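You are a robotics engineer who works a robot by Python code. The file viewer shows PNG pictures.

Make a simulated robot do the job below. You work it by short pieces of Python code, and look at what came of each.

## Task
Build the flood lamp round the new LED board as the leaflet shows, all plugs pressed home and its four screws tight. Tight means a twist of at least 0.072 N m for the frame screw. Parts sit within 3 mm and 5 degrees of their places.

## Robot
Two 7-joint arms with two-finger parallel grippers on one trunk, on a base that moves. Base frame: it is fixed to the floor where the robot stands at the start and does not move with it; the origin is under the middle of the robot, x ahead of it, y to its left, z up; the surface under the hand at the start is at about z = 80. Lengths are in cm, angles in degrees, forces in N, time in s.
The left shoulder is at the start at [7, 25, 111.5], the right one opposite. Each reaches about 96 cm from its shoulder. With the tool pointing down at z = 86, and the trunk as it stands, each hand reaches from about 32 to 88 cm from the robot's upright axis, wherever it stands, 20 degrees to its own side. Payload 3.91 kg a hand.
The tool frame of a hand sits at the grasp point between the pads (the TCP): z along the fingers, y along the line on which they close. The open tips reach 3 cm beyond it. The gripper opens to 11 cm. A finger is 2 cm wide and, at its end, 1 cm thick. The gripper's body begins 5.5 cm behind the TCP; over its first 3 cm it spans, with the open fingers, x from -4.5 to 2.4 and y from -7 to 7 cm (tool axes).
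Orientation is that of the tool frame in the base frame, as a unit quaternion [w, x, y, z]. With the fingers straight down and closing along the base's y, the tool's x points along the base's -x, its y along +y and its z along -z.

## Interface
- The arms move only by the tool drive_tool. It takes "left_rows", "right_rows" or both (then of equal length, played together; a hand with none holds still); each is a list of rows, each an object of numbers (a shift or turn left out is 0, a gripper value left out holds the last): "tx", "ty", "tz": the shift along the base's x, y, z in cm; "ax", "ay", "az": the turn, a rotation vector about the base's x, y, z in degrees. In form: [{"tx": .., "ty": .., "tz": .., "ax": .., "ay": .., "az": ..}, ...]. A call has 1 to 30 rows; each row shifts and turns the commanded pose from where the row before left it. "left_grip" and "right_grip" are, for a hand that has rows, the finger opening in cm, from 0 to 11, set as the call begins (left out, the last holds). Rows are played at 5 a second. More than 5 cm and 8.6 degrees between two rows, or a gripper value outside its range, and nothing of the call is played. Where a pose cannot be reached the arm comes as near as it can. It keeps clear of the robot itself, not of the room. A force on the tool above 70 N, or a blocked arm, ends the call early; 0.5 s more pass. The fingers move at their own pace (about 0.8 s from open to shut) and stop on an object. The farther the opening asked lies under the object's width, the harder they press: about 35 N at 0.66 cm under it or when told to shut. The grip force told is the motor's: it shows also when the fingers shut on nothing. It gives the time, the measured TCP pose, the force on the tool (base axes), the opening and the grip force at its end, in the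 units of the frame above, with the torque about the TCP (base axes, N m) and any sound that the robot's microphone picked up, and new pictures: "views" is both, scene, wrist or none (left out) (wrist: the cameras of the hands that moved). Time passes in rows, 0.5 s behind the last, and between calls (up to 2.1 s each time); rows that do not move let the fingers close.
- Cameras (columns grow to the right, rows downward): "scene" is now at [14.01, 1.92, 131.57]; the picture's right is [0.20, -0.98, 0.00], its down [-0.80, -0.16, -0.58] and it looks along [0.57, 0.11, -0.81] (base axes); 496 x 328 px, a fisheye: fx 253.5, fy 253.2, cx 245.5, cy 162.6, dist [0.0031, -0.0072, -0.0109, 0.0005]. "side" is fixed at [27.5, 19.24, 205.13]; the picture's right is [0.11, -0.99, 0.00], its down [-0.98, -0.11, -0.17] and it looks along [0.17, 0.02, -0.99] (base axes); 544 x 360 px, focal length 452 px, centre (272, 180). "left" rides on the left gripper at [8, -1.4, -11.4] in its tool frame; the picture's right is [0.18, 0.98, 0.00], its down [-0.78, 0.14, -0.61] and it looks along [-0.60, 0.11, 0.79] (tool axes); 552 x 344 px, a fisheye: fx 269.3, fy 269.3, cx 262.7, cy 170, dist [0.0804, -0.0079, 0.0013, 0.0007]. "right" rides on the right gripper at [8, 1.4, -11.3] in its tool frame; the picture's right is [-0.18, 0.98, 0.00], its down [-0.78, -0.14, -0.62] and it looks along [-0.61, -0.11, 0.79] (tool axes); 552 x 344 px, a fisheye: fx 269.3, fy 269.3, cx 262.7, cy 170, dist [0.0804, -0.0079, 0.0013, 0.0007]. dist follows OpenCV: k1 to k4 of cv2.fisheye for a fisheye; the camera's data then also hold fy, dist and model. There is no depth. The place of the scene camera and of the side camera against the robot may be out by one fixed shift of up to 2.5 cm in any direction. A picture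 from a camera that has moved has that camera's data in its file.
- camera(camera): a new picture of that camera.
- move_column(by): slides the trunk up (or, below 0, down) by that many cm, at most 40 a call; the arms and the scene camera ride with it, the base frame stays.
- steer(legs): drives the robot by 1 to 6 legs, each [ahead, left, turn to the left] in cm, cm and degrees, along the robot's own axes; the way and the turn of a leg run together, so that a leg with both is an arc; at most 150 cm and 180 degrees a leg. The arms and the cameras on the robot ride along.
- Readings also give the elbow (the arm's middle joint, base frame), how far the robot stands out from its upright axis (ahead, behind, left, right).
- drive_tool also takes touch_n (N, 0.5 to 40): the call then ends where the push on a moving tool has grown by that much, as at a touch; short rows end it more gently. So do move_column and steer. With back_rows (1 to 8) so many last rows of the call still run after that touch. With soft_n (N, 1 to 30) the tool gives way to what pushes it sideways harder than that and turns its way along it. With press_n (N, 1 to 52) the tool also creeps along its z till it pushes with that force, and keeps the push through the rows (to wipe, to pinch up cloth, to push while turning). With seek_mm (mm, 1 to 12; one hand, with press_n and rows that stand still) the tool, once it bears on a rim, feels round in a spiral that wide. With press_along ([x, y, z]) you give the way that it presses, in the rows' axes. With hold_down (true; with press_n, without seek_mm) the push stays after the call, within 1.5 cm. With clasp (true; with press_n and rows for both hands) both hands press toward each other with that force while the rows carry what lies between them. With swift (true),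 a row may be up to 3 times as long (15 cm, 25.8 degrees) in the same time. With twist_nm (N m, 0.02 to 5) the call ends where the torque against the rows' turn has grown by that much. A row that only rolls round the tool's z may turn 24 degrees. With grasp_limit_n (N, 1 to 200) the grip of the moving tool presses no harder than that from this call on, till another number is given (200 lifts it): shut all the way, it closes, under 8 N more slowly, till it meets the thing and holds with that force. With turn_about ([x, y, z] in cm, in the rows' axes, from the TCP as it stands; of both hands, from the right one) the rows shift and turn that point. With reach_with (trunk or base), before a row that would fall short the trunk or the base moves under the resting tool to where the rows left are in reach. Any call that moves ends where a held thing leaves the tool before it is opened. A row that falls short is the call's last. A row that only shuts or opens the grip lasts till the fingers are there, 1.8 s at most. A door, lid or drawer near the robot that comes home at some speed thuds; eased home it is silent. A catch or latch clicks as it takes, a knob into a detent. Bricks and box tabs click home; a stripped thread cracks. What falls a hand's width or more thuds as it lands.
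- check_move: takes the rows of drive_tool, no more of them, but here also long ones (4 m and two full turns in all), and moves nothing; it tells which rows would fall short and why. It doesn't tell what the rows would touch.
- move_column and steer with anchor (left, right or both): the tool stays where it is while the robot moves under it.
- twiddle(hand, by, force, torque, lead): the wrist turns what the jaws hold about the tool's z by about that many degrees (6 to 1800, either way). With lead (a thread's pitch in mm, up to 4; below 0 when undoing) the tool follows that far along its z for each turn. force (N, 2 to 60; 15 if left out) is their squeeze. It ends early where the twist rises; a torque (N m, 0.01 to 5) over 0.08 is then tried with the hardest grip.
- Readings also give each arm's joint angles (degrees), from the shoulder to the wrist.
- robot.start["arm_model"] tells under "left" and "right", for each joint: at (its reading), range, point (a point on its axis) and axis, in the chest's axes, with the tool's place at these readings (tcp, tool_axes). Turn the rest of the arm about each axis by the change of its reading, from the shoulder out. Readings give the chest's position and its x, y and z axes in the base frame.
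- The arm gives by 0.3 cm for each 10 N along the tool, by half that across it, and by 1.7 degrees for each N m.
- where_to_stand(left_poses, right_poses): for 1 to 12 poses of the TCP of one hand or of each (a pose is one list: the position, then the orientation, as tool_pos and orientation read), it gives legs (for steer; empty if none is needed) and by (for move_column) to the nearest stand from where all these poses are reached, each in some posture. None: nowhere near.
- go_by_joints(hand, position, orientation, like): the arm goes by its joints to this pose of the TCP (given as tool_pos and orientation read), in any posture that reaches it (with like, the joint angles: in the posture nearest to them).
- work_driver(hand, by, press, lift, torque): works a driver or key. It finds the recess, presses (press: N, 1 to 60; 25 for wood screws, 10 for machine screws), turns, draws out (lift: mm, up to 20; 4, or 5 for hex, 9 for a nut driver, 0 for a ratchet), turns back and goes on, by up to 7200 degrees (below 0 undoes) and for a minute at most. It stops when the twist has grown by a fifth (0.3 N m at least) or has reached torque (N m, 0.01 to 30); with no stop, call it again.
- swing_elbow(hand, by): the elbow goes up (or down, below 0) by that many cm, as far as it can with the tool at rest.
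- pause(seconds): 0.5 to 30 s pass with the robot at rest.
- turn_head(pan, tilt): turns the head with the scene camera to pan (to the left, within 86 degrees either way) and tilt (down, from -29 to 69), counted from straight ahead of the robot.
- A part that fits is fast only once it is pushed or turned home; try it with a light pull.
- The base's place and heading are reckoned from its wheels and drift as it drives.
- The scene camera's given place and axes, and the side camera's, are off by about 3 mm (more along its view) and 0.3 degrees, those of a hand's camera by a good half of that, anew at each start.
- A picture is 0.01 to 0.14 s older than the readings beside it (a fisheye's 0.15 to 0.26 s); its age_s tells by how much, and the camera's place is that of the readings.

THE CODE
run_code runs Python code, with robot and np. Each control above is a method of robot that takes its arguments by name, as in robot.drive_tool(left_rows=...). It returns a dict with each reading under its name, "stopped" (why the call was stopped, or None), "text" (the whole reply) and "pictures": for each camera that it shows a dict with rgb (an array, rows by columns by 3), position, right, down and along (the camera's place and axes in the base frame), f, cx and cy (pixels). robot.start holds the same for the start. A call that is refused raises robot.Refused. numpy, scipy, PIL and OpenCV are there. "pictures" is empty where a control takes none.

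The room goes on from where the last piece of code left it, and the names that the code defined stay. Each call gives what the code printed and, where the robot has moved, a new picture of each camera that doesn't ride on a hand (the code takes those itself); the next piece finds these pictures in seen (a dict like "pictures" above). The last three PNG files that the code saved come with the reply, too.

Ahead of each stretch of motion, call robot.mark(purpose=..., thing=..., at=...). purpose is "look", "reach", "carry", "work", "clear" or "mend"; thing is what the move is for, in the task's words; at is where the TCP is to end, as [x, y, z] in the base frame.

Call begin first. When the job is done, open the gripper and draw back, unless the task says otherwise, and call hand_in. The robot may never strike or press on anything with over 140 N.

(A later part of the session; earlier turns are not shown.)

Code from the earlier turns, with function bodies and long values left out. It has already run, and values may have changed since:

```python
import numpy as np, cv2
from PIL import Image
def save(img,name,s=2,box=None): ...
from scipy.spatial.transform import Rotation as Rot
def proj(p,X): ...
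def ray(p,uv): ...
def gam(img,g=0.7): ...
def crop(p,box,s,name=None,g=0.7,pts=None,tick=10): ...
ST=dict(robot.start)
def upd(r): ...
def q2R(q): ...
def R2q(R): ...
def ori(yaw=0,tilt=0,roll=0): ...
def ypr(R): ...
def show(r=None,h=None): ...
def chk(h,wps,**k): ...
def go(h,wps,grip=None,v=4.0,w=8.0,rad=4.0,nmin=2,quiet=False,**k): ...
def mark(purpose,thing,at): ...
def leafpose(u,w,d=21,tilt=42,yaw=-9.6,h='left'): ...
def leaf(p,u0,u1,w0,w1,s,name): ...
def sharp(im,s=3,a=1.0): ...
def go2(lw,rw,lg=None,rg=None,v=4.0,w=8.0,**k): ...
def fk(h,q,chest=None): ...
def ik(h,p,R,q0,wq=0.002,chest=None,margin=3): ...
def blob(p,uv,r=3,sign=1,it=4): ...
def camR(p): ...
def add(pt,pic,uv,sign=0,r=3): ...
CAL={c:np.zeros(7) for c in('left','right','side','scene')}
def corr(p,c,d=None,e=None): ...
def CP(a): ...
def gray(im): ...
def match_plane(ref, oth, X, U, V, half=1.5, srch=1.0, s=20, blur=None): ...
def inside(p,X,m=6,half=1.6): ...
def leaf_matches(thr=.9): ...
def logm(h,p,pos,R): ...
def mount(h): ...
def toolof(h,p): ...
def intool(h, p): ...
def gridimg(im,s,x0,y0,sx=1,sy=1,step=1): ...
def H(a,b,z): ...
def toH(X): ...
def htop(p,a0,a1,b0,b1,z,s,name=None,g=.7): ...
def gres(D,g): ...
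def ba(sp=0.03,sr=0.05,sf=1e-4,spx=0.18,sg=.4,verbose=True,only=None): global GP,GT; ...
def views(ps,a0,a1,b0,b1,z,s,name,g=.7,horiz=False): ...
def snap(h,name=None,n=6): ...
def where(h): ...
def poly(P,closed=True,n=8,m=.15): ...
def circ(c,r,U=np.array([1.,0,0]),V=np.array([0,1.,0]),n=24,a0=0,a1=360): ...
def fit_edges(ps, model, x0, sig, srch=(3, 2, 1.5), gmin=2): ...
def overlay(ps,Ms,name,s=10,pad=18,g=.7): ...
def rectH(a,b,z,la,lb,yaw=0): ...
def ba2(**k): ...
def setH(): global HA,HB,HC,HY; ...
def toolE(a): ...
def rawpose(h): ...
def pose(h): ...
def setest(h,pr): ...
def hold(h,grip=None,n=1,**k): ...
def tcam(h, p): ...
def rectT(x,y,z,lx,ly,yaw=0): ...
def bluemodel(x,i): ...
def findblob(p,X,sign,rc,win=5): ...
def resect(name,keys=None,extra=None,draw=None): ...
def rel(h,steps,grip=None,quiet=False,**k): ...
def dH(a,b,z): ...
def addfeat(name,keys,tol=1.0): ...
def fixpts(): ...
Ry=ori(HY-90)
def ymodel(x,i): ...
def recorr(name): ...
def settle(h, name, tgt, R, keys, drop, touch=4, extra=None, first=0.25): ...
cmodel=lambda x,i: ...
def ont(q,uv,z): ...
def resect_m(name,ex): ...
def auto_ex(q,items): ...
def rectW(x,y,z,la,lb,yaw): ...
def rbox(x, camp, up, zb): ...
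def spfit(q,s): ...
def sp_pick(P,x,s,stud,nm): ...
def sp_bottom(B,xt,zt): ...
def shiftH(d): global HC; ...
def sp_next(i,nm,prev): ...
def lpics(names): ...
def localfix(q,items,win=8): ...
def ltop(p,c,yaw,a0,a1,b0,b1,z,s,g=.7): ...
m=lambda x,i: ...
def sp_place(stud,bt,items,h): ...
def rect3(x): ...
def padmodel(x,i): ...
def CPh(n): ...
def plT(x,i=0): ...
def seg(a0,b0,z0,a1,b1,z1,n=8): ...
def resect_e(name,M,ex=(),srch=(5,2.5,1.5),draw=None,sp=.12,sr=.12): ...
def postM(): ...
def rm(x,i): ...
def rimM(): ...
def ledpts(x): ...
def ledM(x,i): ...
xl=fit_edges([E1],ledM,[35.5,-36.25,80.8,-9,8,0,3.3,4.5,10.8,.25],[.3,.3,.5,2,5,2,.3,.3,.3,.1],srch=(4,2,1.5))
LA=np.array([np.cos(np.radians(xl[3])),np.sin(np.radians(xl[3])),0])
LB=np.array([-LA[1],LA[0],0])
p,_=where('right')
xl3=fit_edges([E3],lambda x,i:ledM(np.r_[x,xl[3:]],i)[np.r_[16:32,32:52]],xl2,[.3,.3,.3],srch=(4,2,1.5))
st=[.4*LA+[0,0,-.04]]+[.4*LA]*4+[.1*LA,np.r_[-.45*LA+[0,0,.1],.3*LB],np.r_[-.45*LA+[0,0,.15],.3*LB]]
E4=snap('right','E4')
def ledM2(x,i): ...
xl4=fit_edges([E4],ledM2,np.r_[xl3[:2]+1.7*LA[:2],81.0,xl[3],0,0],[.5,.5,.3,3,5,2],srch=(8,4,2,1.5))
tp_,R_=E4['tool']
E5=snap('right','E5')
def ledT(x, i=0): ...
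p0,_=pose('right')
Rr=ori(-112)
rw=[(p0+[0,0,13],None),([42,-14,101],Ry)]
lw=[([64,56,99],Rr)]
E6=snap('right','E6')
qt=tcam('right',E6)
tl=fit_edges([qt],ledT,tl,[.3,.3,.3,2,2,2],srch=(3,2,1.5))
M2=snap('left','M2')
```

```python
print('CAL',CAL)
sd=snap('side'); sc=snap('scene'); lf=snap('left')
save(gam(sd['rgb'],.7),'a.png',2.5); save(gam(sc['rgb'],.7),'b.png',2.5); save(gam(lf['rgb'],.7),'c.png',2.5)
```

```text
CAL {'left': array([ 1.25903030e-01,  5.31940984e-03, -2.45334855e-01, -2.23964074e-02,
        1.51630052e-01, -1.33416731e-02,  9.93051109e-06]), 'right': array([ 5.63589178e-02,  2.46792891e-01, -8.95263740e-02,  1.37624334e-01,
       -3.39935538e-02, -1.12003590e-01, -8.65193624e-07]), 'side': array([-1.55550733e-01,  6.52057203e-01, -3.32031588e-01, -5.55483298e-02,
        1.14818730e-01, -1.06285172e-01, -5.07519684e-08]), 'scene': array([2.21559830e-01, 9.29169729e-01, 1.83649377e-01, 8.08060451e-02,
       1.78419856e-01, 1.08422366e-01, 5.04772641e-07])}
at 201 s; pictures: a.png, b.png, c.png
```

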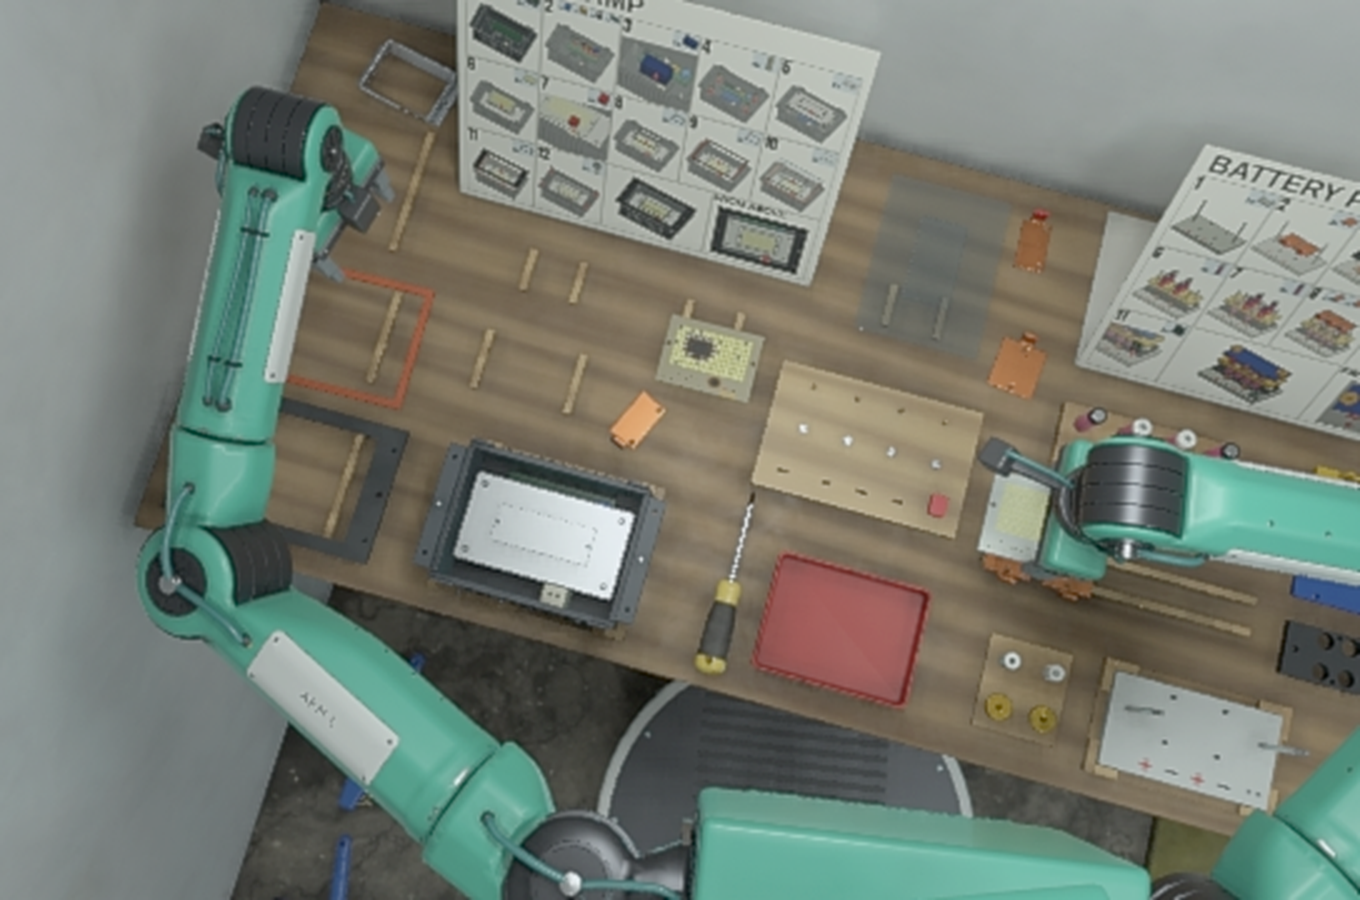

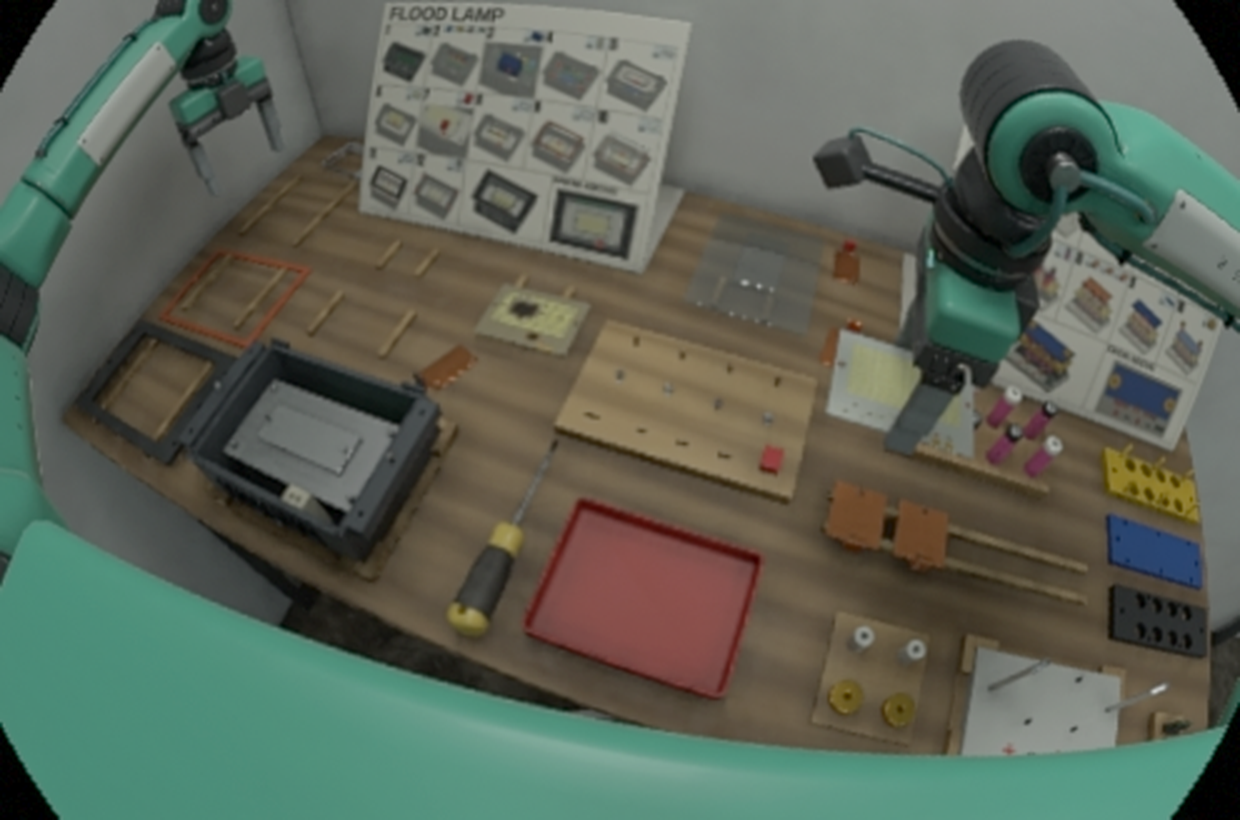

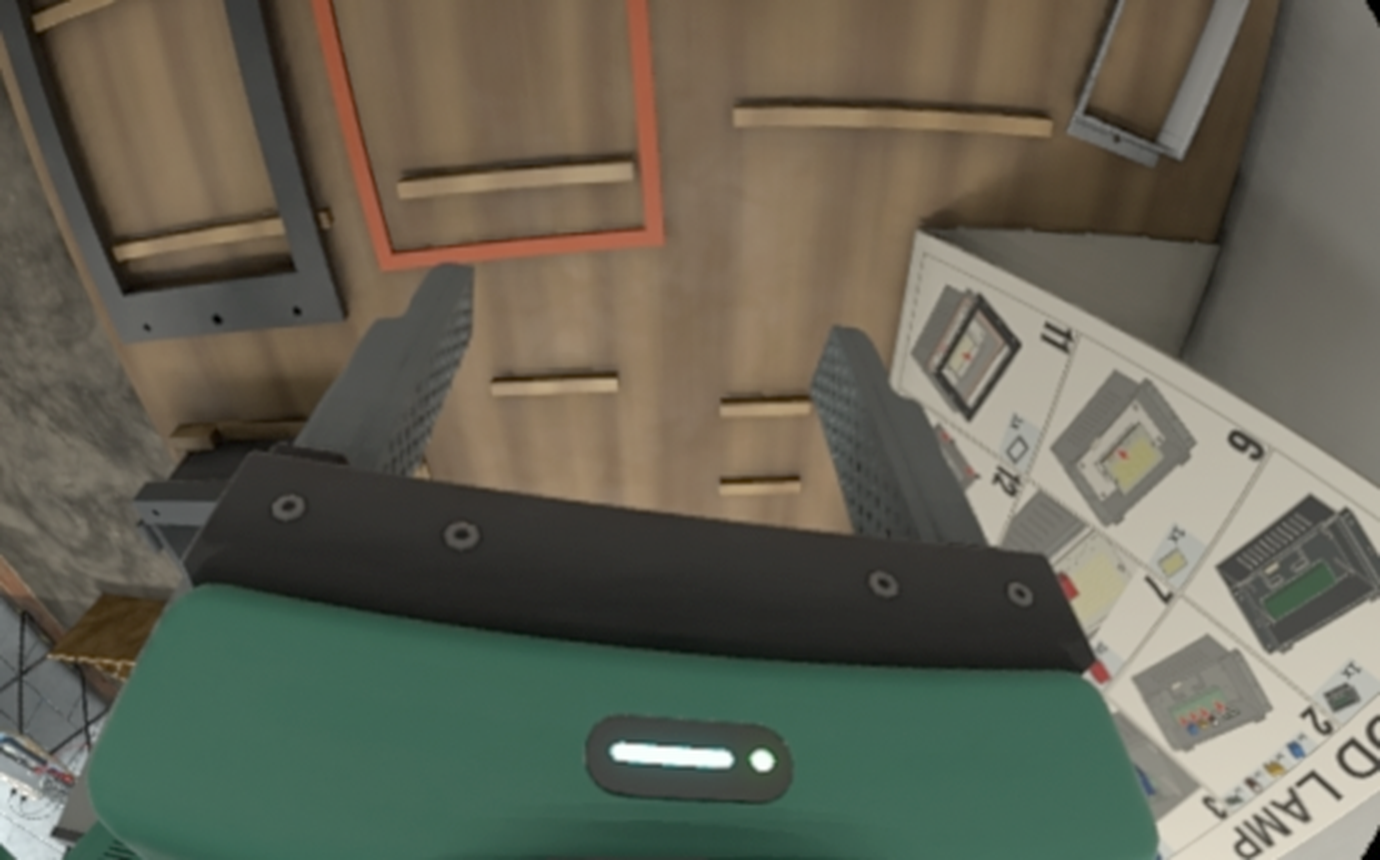

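```python
def body(X,st):
    c,s=np.cos(np.radians(st[2])),np.sin(np.radians(st[2])); d=np.array(X,float)-[st[0],st[1],0]
    return np.array([c*d[0]+s*d[1],-s*d[0]+c*d[1],d[2]])
def reach(h,X,yaw,st,dz=0,q0=None,tilt=0):
    Xb=body(X,st)-[0,0,dz]
    q,e=ik(h,Xb,ori(yaw-st[2],tilt),q0 if q0 is not None else ST[h+'_joint angles'])
    return Xb.round(1),q.round(0),round(e,2)
for st in [(14,2,0),(14,4,5),(13,5,5),(14,8,10),(12,8,10)]:
    print(st,reach('left',(88,57.9,83.8),-112,st),reach('left',(88,57.9,83.8),-112,st,-6)[2])
P=lambda X,yaw:[float(v) for v in X]+[float(v) for v in R2q(ori(yaw))]
print(robot.where_to_stand(left_poses=[P((88,57.9,83.8),-112)])['text'])
print(robot.where_to_stand(left_poses=[P((88,57.9,83.8),-112),P(H(0,0,90),-99)],right_poses=[P(H(0,0,88.5),-99),P(H(-5.8,-3,89.5),-99)])['text'])
print(robot.where_to_stand(left_poses=[P((57.5,55,83),-99),P(H(0,0,90),-99)],right_poses=[P(H(0,0,88.5),-99),P(H(-5.8,-3,89.5),-99),P(H(-5.2,10.9,92),-99),P(H(5.2,10.9,92),-99),P(H(-5.2,10.9,106),-99)])['text'])
im=[ltop(p,(88,57.9),-9,-12,12,-14,14,80,30) for p in (sd,lf)]
Image.fromarray(np.concatenate(im,1)).save('a.png')
crop(lf,(410,0,530,110),9,'b.png',g=.6)
```

```text
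(14, 2, 0) (array([74. , 55.9, 83.8]), array([  75.,   41.,  -66.,   37.,   72.,  -89., -118.]), np.float64(0.0)) 0.0
(14, 4, 5) (array([78.4, 47.2, 83.8]), array([  77.,   31.,  -68.,   31.,   71.,  -88., -119.]), np.float64(0.0)) 0.0
(13, 5, 5) (array([79.3, 46.2, 83.8]), array([  78.,   28.,  -68.,   27.,   71.,  -88., -120.]), np.float64(0.0)) 0.0
(14, 8, 10) (array([81.5, 36.3, 83.8]), array([  79.,   20.,  -69.,   27.,   70.,  -88., -118.]), np.float64(0.0)) 0.0
(12, 8, 10) (array([83.5, 35.9, 83.8]), array([  82.,   11.,  -69.,    6.,   70.,  -84., -127.]), np.float64(0.55)) 0.17
legs: [[22.5, 15.0, 0.0]]
by: 0.0
legs: [[22.5, 30.0, 0.0], [0.0, 0.0, -30.0]]
by: 30.0
legs: [[0.0, 22.5, 0.0]]
by: 0.0
at 201 s; pictures: scene, side, a.png, b.png
```

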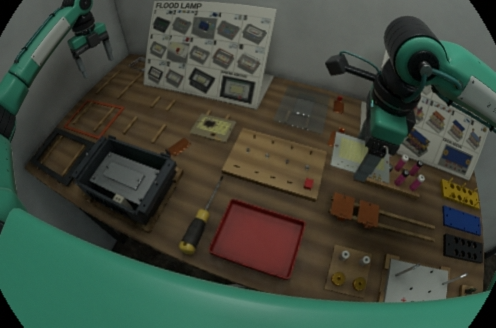

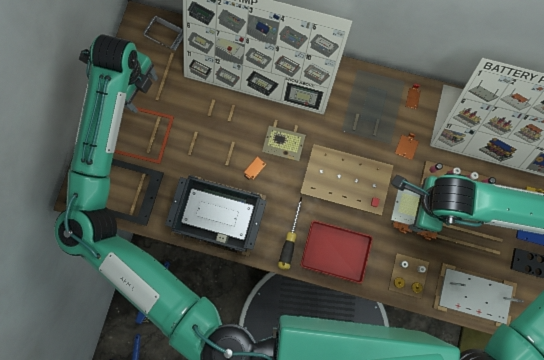

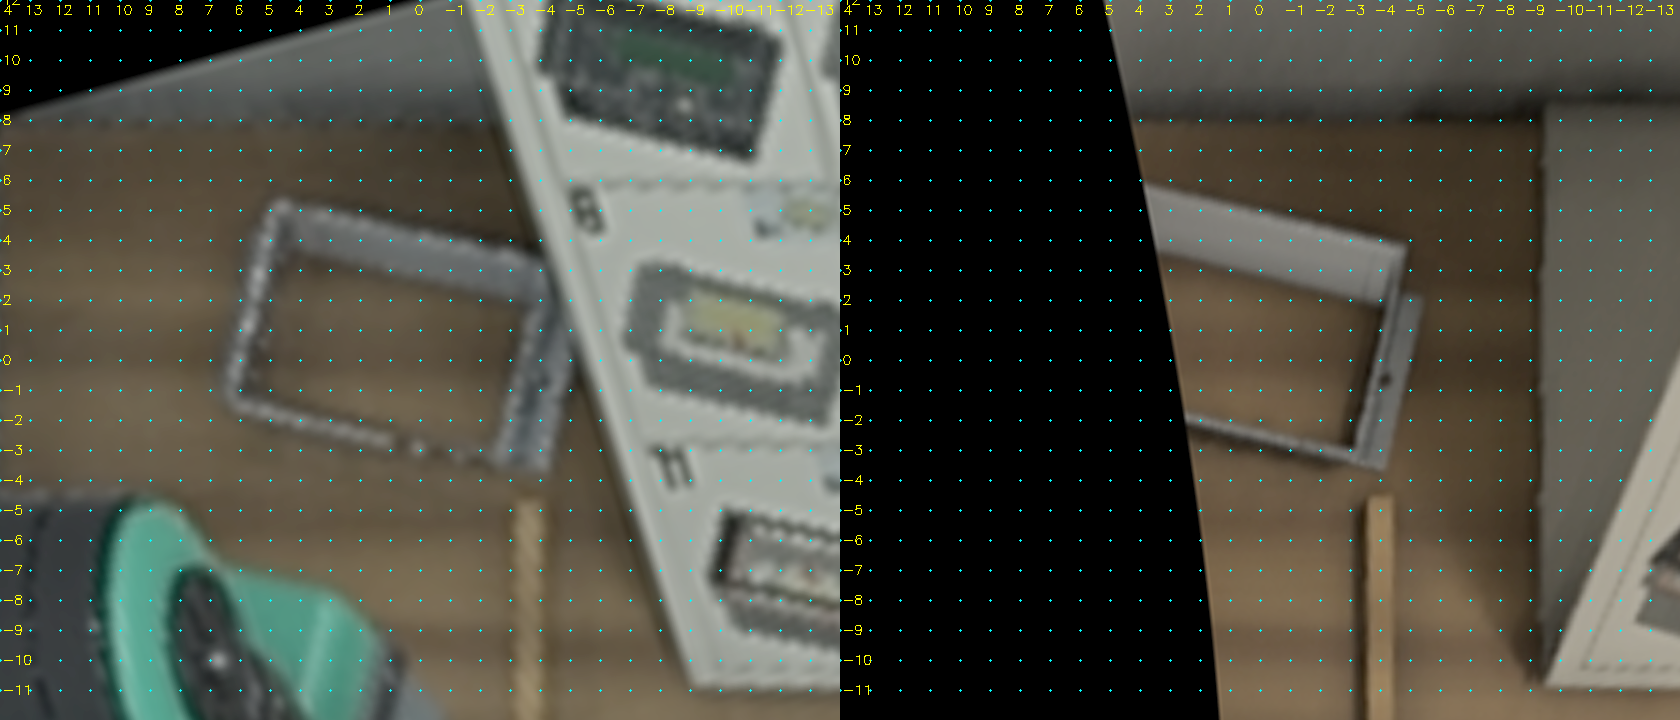

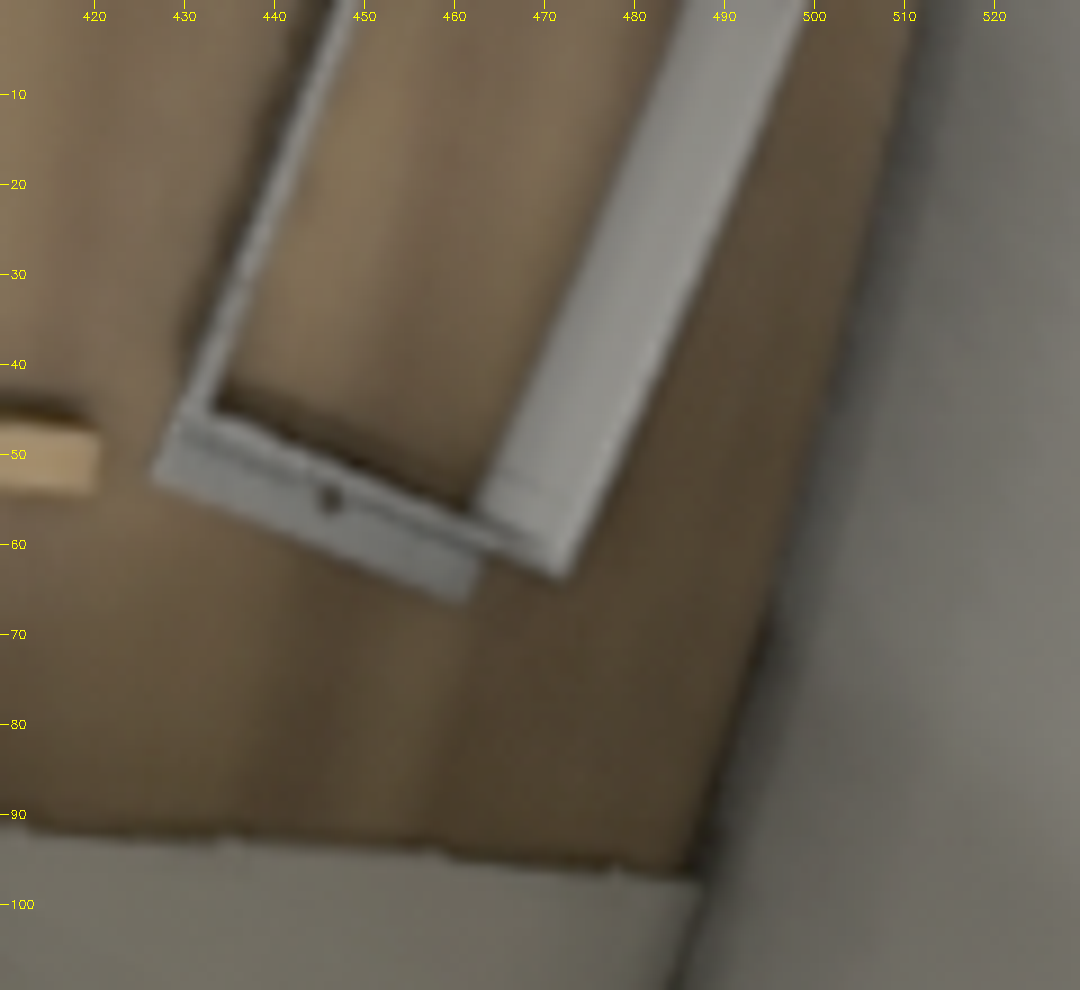

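```python
S_before=snap('side','S4'); C_before=snap('scene','C4')
mark('reach','reflector',(88,57.9,83.8))
r=upd(robot.steer(legs=[[14,2,0]])); show(r); print(r['robot x, y, heading'],r['chest position'],r['chest axes'])
lf=snap('left','M3'); sd=snap('side','S5'); sc=snap('scene','C5')
save(gam(lf['rgb'],.7),'a.png',2.5); save(gam(sd['rgb'],.7),'b.png',2.5)
```

```text
left [77.66, 57.98, 99.27] ypr [-1.116e+02 -1.600e-01 -3.000e-02] F [-0.3, 0.8, 0.1] M [0.0, 0.01, 0.02] w 8.66 g 0.0 J [78.9, 60.8, -61.3, 72.1, 78.6, -106.1, -103.6] elb [42.01, 60.94, 108.61]
right [55.89, -11.6, 101.05] ypr [-98.76  -0.19   0.31] F [-0.5, 0.0, -0.1] M [0.0, 0.0, 0.05] w 7.77 g 34.0 J [97.7, 42.5, -83.0, 128.7, -78.3, 95.7, 6.1] elb [51.79, -48.66, 115.95]
 t 202.8 stopped None []
[14.44, 1.35, 0.3] [14.43, 2.13, 111.55] [[1.0, 0.0031, -0.002], [-0.0031, 1.0, -0.0007], [0.002, 0.0007, 1.0]]
at 203 s; pictures: scene, side, a.png, b.png
```

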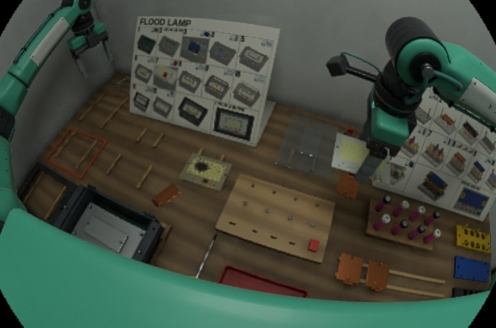

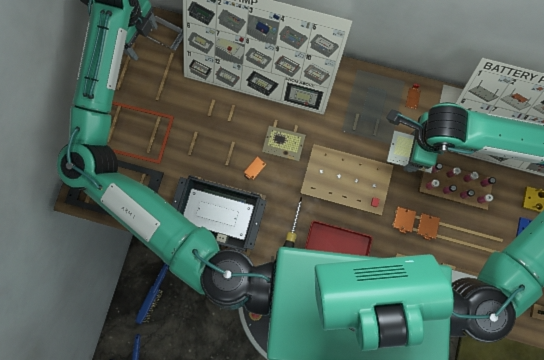

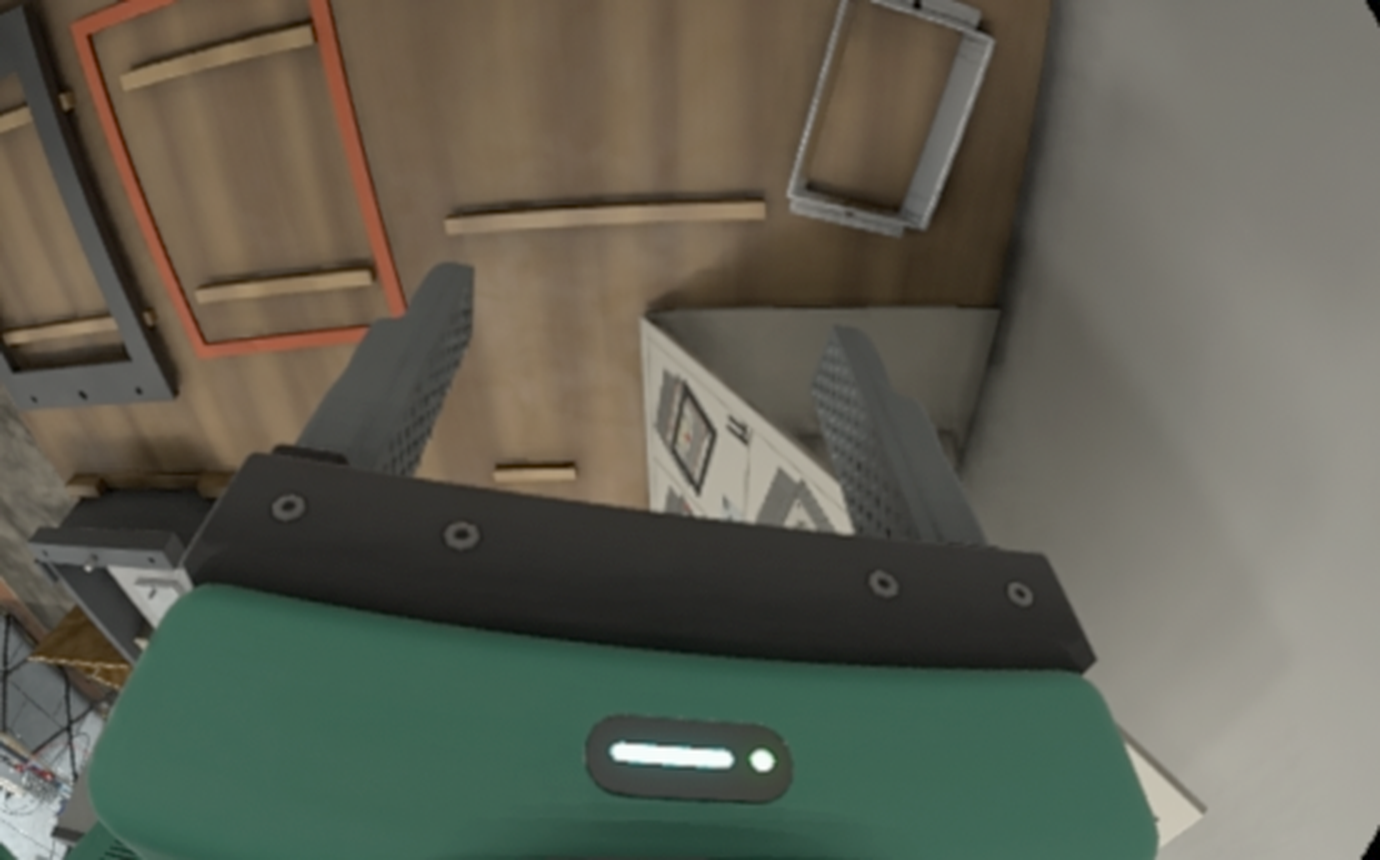

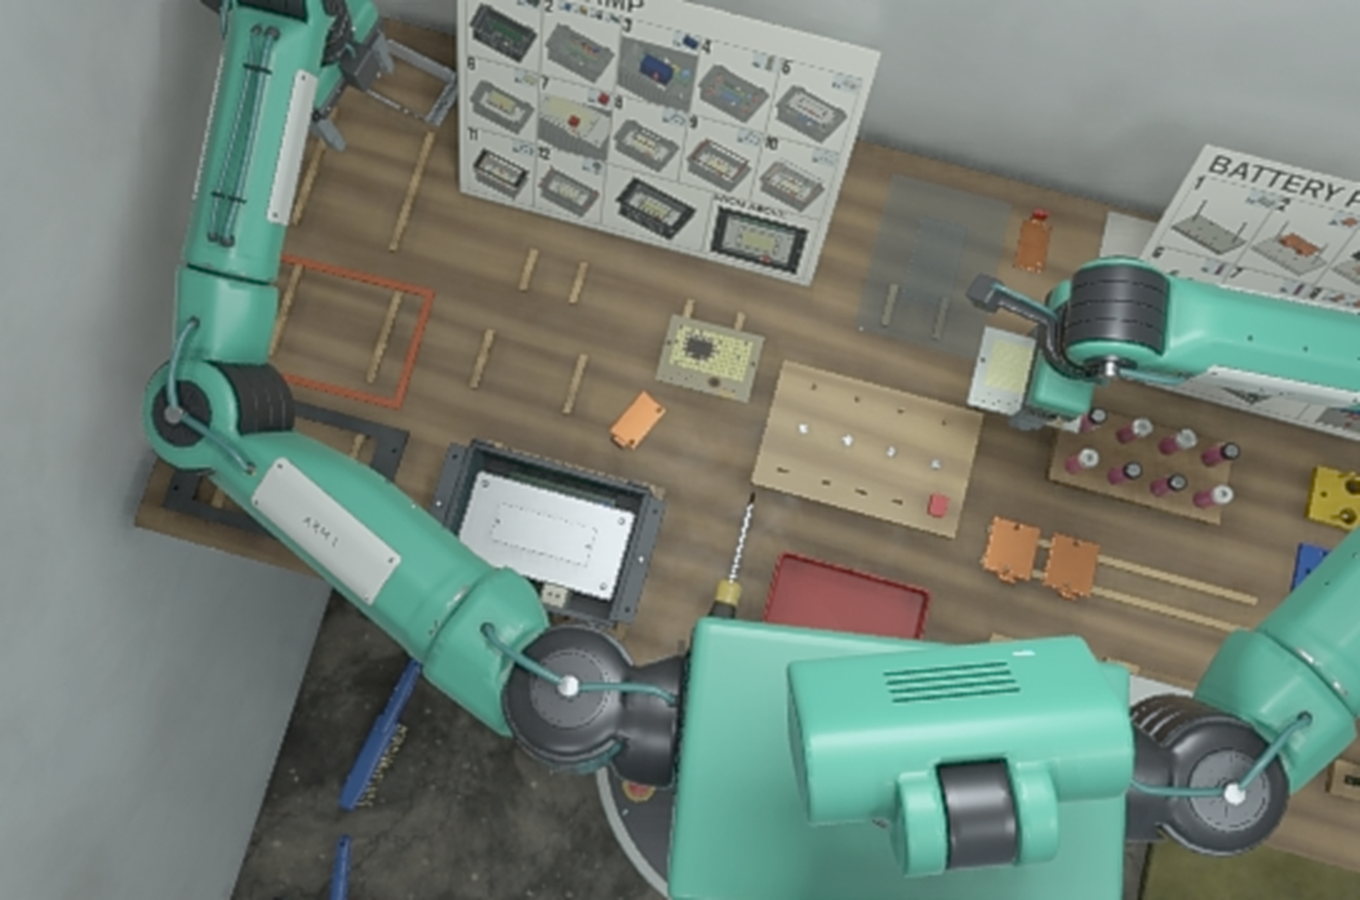

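```python
crop(lf,(305,0,410,105),10,'a.png',g=.7)
m2=CP('M2')
im=[ltop(p,(88,57.9),-22,-7,9,-8,8,80,50) for p in (lf,m2)]
Image.fromarray(np.concatenate(im,1)).save('b.png')
im=[ltop(p,(88,57.9),-22,-7,9,-8,8,81.6,50) for p in (lf,m2)]
Image.fromarray(np.concatenate(im,1)).save('c.png')
print(lf['position'],m2['position'])
```

```text
[ 79.51244672  66.22836311 110.80702596] [ 65.65343669  64.08809866 110.51641525]
at 203 s; pictures: a.png, b.png, c.png
```

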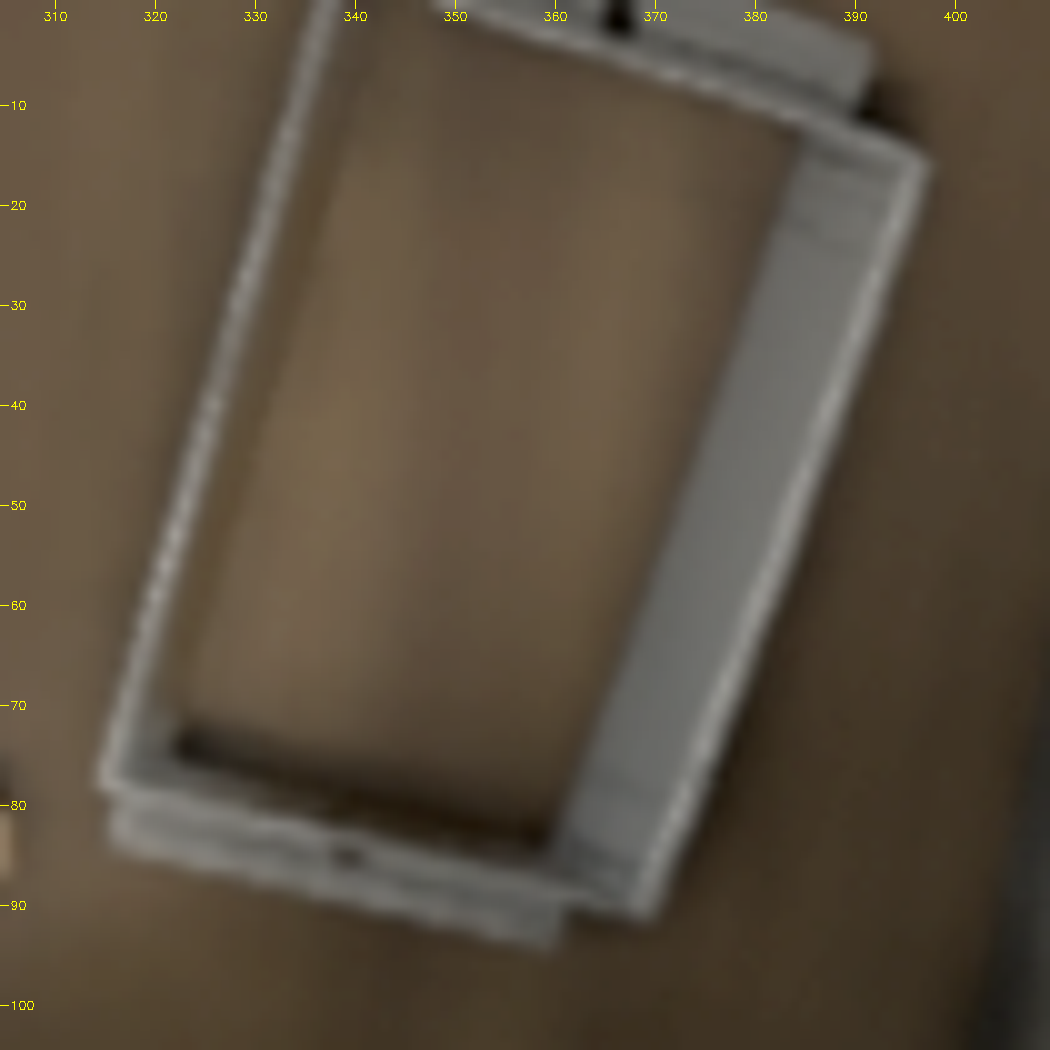

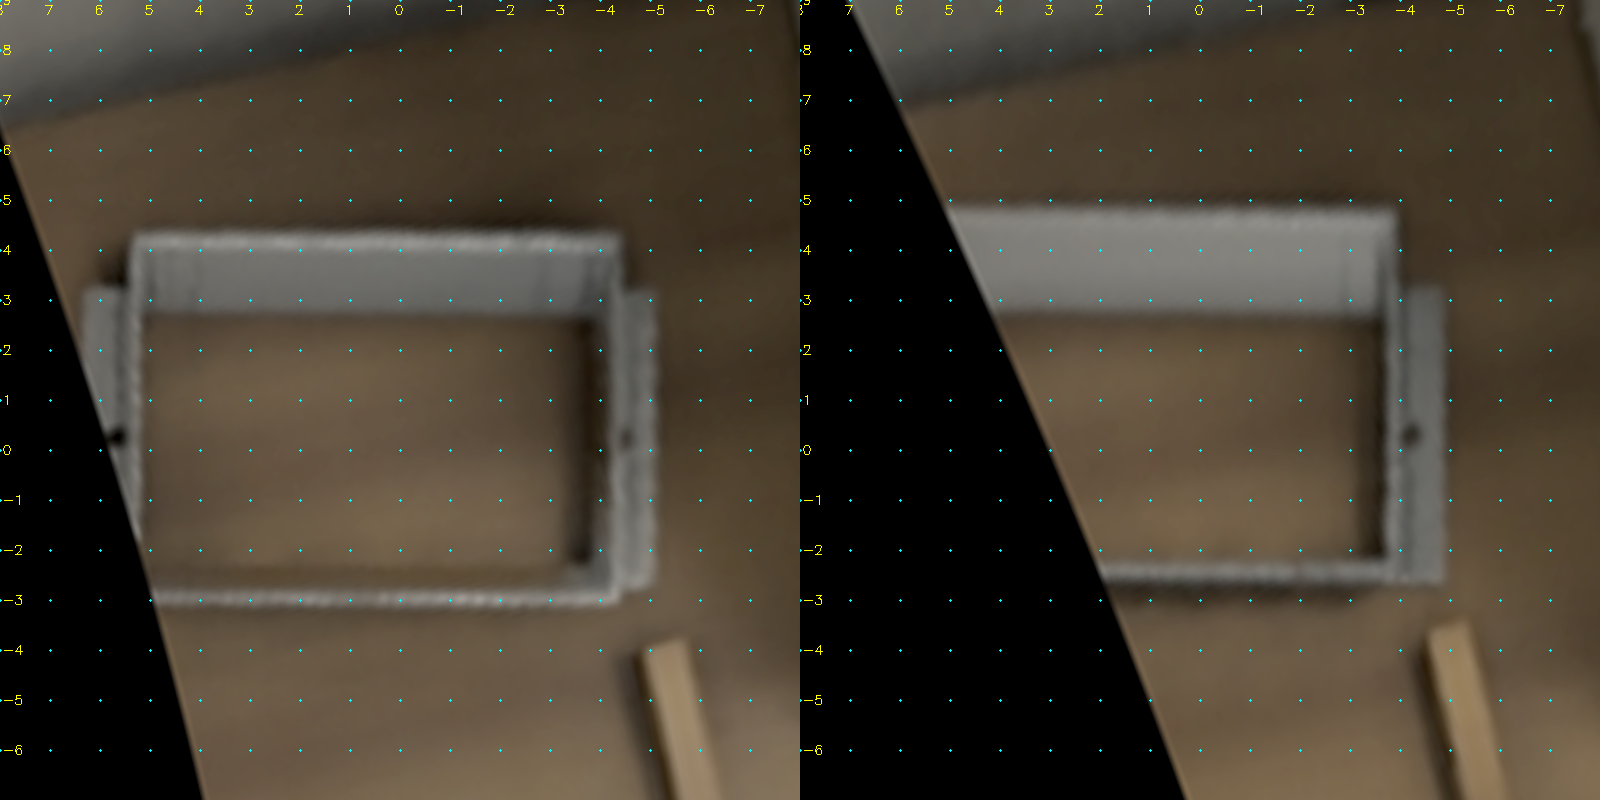

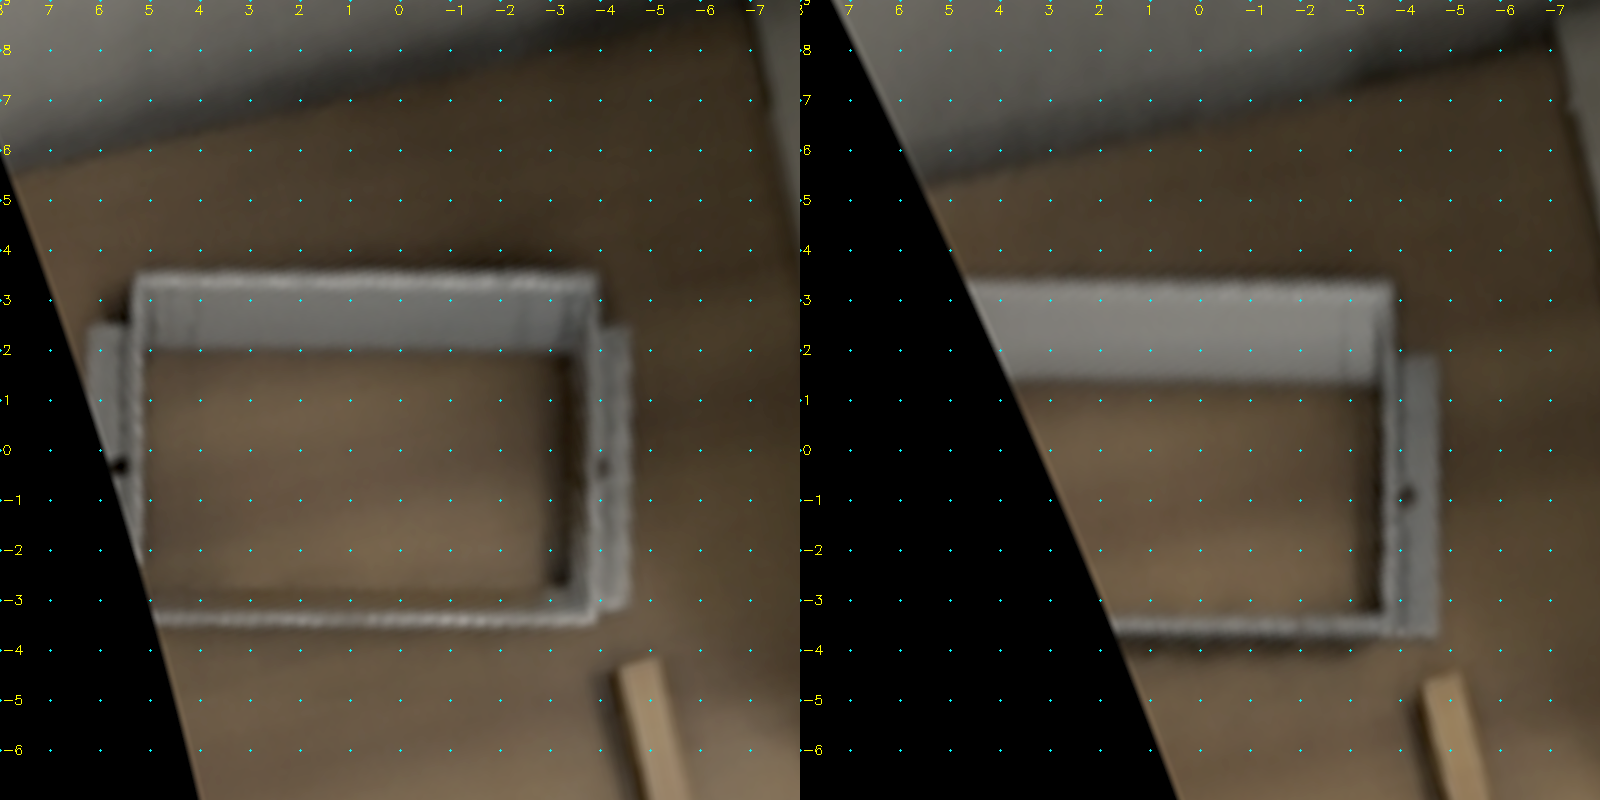

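```python
tc_=tcam('left',lf)
for uv in [(75,226),(438,264),(418,222),(102,182),(463,326),(37,308),(437,272)]:
    d=ray(tc_,np.array(uv,float)); 
    print(uv,[(tc_['position']+d*(x-tc_['position'][0])/d[0]).round(1) for x in(2.4,3.5)])
def refM(x,i=0):
    # x: cx,cy,yaw,ztop,la,lb
    T=rectW(x[0],x[1],x[3],x[4],x[5],x[2]); E=rectW(x[0],x[1],80.12,x[6],x[7],x[2])
    return np.concatenate([poly(T[[0,1]],False,n=3,m=.02)[:0],poly(T[[3,0]],False,n=12),poly(T[[1,2]],False,n=12),poly(E[[2,3]],False),poly(E[[0,1]],False)])
A=np.array([np.cos(np.radians(-22)),np.sin(np.radians(-22))]); Bv=np.array([-A[1],A[0]])
c=np.array([88,57.9])+.18*A+.65*Bv
xrf=fit_edges([lf,m2],refM,[c[0],c[1],-22,81.3,7.1,9.3,6,11.3],[.3,.3,2,.3,.3,.01,.01,.3],srch=(2,1.5))
overlay([lf,m2],[refM(xrf)]*2,'a.png',s=7,pad=6)
print(chk('left',[((xrf[0]-1,xrf[1]+.2,90),ori(-112)),((xrf[0],xrf[1],83.3),ori(-112))]) and '')
```

```text
(75, 226) [array([ 2.4, -5.3, -7.7]), array([ 3.5, -4.5, -8.4])]
(438, 264) [array([ 2.4,  5.4, -7.7]), array([ 3.5,  4.1, -8.4])]
(418, 222) [array([ 2.4,  5.4, -5.9]), array([ 3.5,  4.1, -7. ])]
(102, 182) [array([ 2.4, -5.3, -5.9]), array([ 3.5, -4.5, -7. ])]
(463, 326) [array([ 2.4,  5.3, -9.8]), array([  3.5,   4.1, -10.1])]
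(37, 308) [array([  2.4,  -5.1, -10. ]), array([  3.5,  -4.4, -10.3])]
(437, 272) [array([ 2.4,  5.2, -8. ]), array([ 3.5,  3.9, -8.7])]
fit [ 88.355  58.41  -21.94   80.891   7.109   9.147   6.001  11.298] n 49 / 80 rms 0.47
7 every row is in reach
at 203 s; pictures: scene, side, a.png
```

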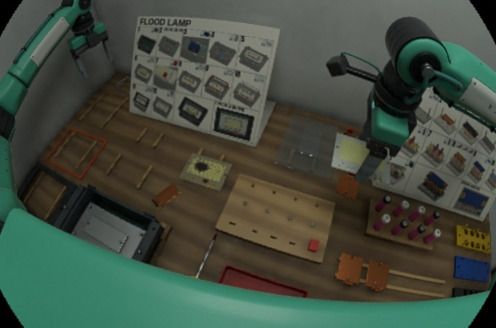

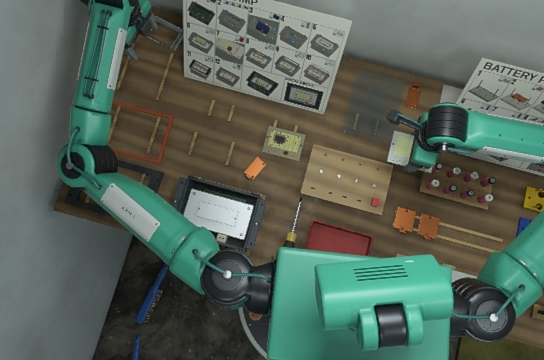

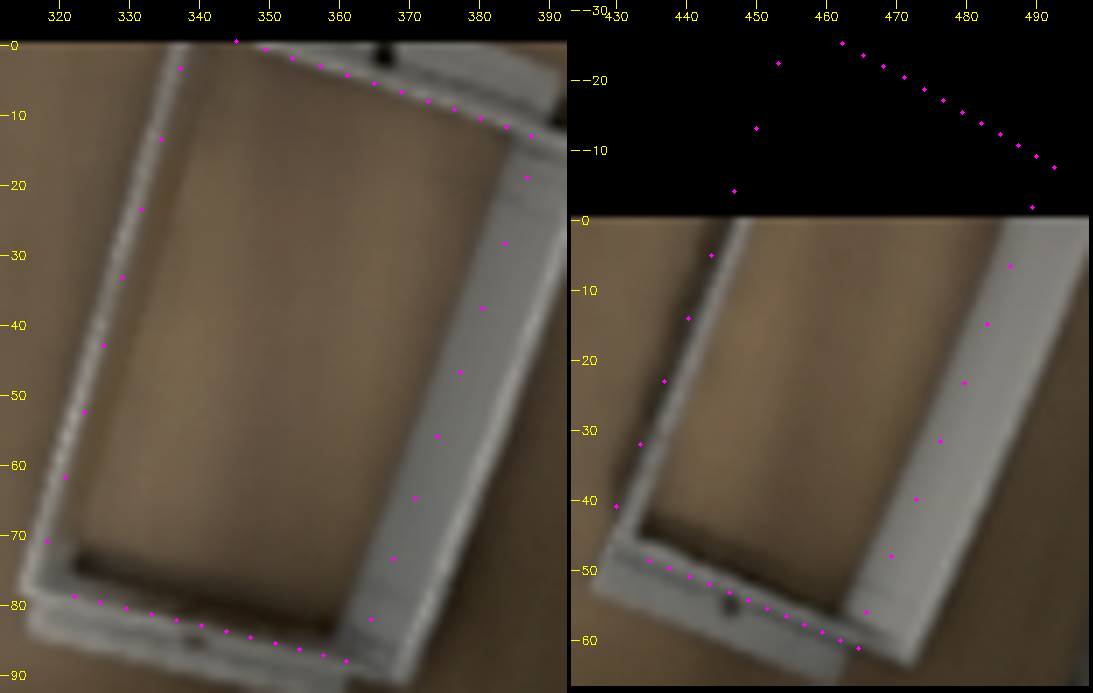

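```python
def refM(x,i=0):
    T=rectW(x[0],x[1],x[3],x[4],x[5],x[2]); E=rectW(x[0],x[1],80.12,x[6],x[7],x[2])
    return np.concatenate([poly(T[[0,1]],False,n=12),poly(T[[2,3]],False,n=12),poly(E[[3,0]],False),poly(E[[1,2]],False)])
xrf=fit_edges([lf,m2],refM,[c[0],c[1],-22,81.3,7.1,9.3,6,11.3],[.3,.3,2,.3,.3,.01,.01,.3],srch=(2,1.5))
mark('reach','reflector',(xrf[0],xrf[1],83.3))
r=go('left',[((xrf[0]-.5,xrf[1]+.1,91),ori(xrf[2]-90)),((xrf[0],xrf[1],87),ori(xrf[2]-90))],v=3.5,rad=3)
m4=snap('left','M4')
xrf2=fit_edges([m4],refM,xrf,[.3,.3,2,.05,.05,.01,.01,.1],srch=(3,2,1.5))
overlay([m4],[refM(xrf2)],'a.png',s=6,pad=25); where('left'); print(m4['tool'][0])
```

```text
fit [ 88.399  58.475 -22.075  81.201   7.107   9.3     6.     11.284] n 59 / 80 rms 0.42
left [88.81, 58.52, 86.78] ypr [-1.1218e+02  1.6000e-01  3.0000e-02] F [0.7, -0.1, 0.0] M [0.0, -0.02, -0.01] w 8.66 g 0.0 J [77.1, 40.9, -63.8, 36.4, 70.2, -92.2, -119.6] elb [51.92, 52.08, 105.37]
 t 204.7 stopped None ["left joints allow a turn about the tool's z of: [50.0, -290.0]"]
fit [ 88.419  58.507 -21.803  81.181   6.993   9.3     6.     11.291] n 40 / 40 rms 0.42
left true [88.78 58.6  86.79] H [47.5  31.6  86.79] ypr [-1.1216e+02  2.2000e-01  2.0000e-02]
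[88.75123353 58.6819231  86.79381491]
at 205 s; pictures: scene, side, a.png
```

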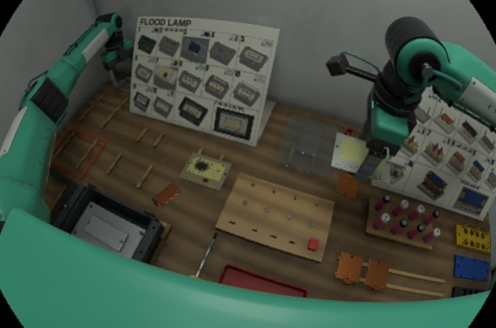

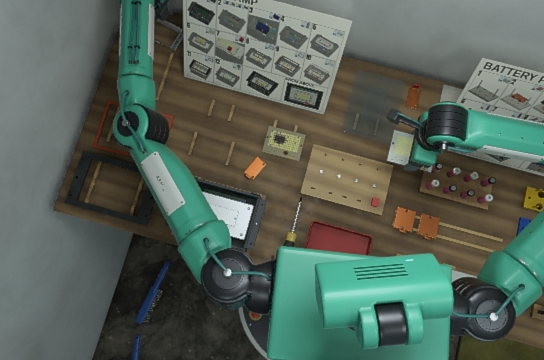

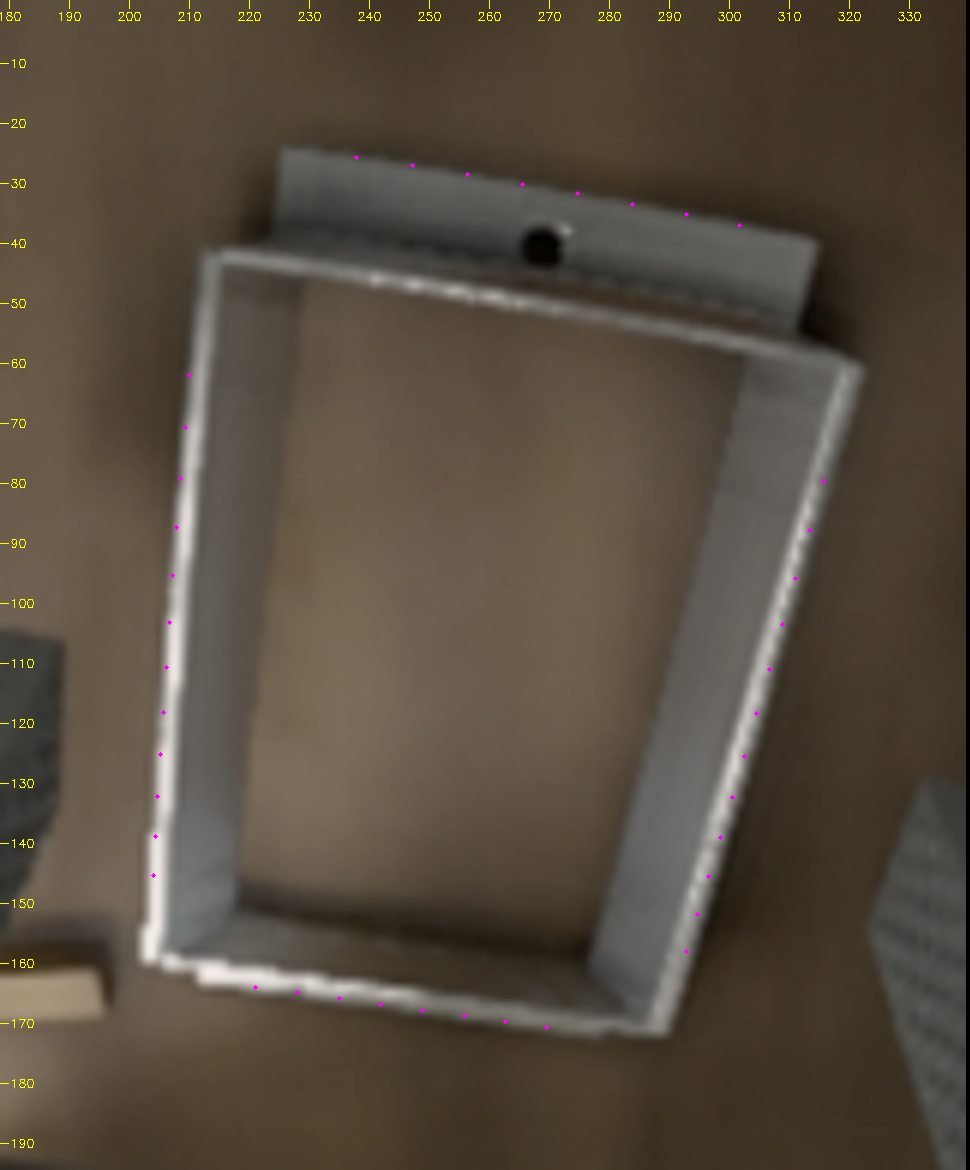

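```python
setest('left',m4['tool'])
g_=np.array([88.46,58.49,83.35])
r=go('left',[(g_+[0,0,1.5],ori(-111.9)),(g_,ori(-111.9))],v=1.5,rad=1,touch_n=8)
m5=snap('left','M5')
if not r['stopped']:
    r=hold('left',6.5,n=2)
m6=snap('left','M6')
Image.fromarray(np.concatenate([gam(m5['rgb'],.7)[:260,100:430],gam(m6['rgb'],.7)[:260,100:430]],1)).resize((1650,650),Image.LANCZOS).save('a.png')
```

```text
left [88.17, 58.29, 83.43] ypr [-111.76   -0.13   -0.19] F [0.8, -0.2, -0.2] M [0.0, 0.03, 0.0] w 8.66 g 0.1 J [73.7, 41.3, -63.3, 38.0, 69.8, -89.7, -118.0] elb [51.39, 52.44, 103.58]
 t 207.3 stopped None ["left joints allow a turn about the tool's z of: [50.0, -290.0]"]
left [88.34, 58.33, 83.32] ypr [-1.1176e+02 -3.0000e-02 -2.5000e-01] F [-0.7, 0.2, -0.1] M [0.01, -0.01, 0.01] w 6.88 g 19.5 J [73.8, 41.0, -63.3, 37.4, 69.8, -89.7, -118.3] elb [51.44, 52.03, 103.74]
 t 208.6 stopped None ["left joints allow a turn about the tool's z of: [50.0, -290.0]"]
at 209 s; pictures: scene, side, a.png
```

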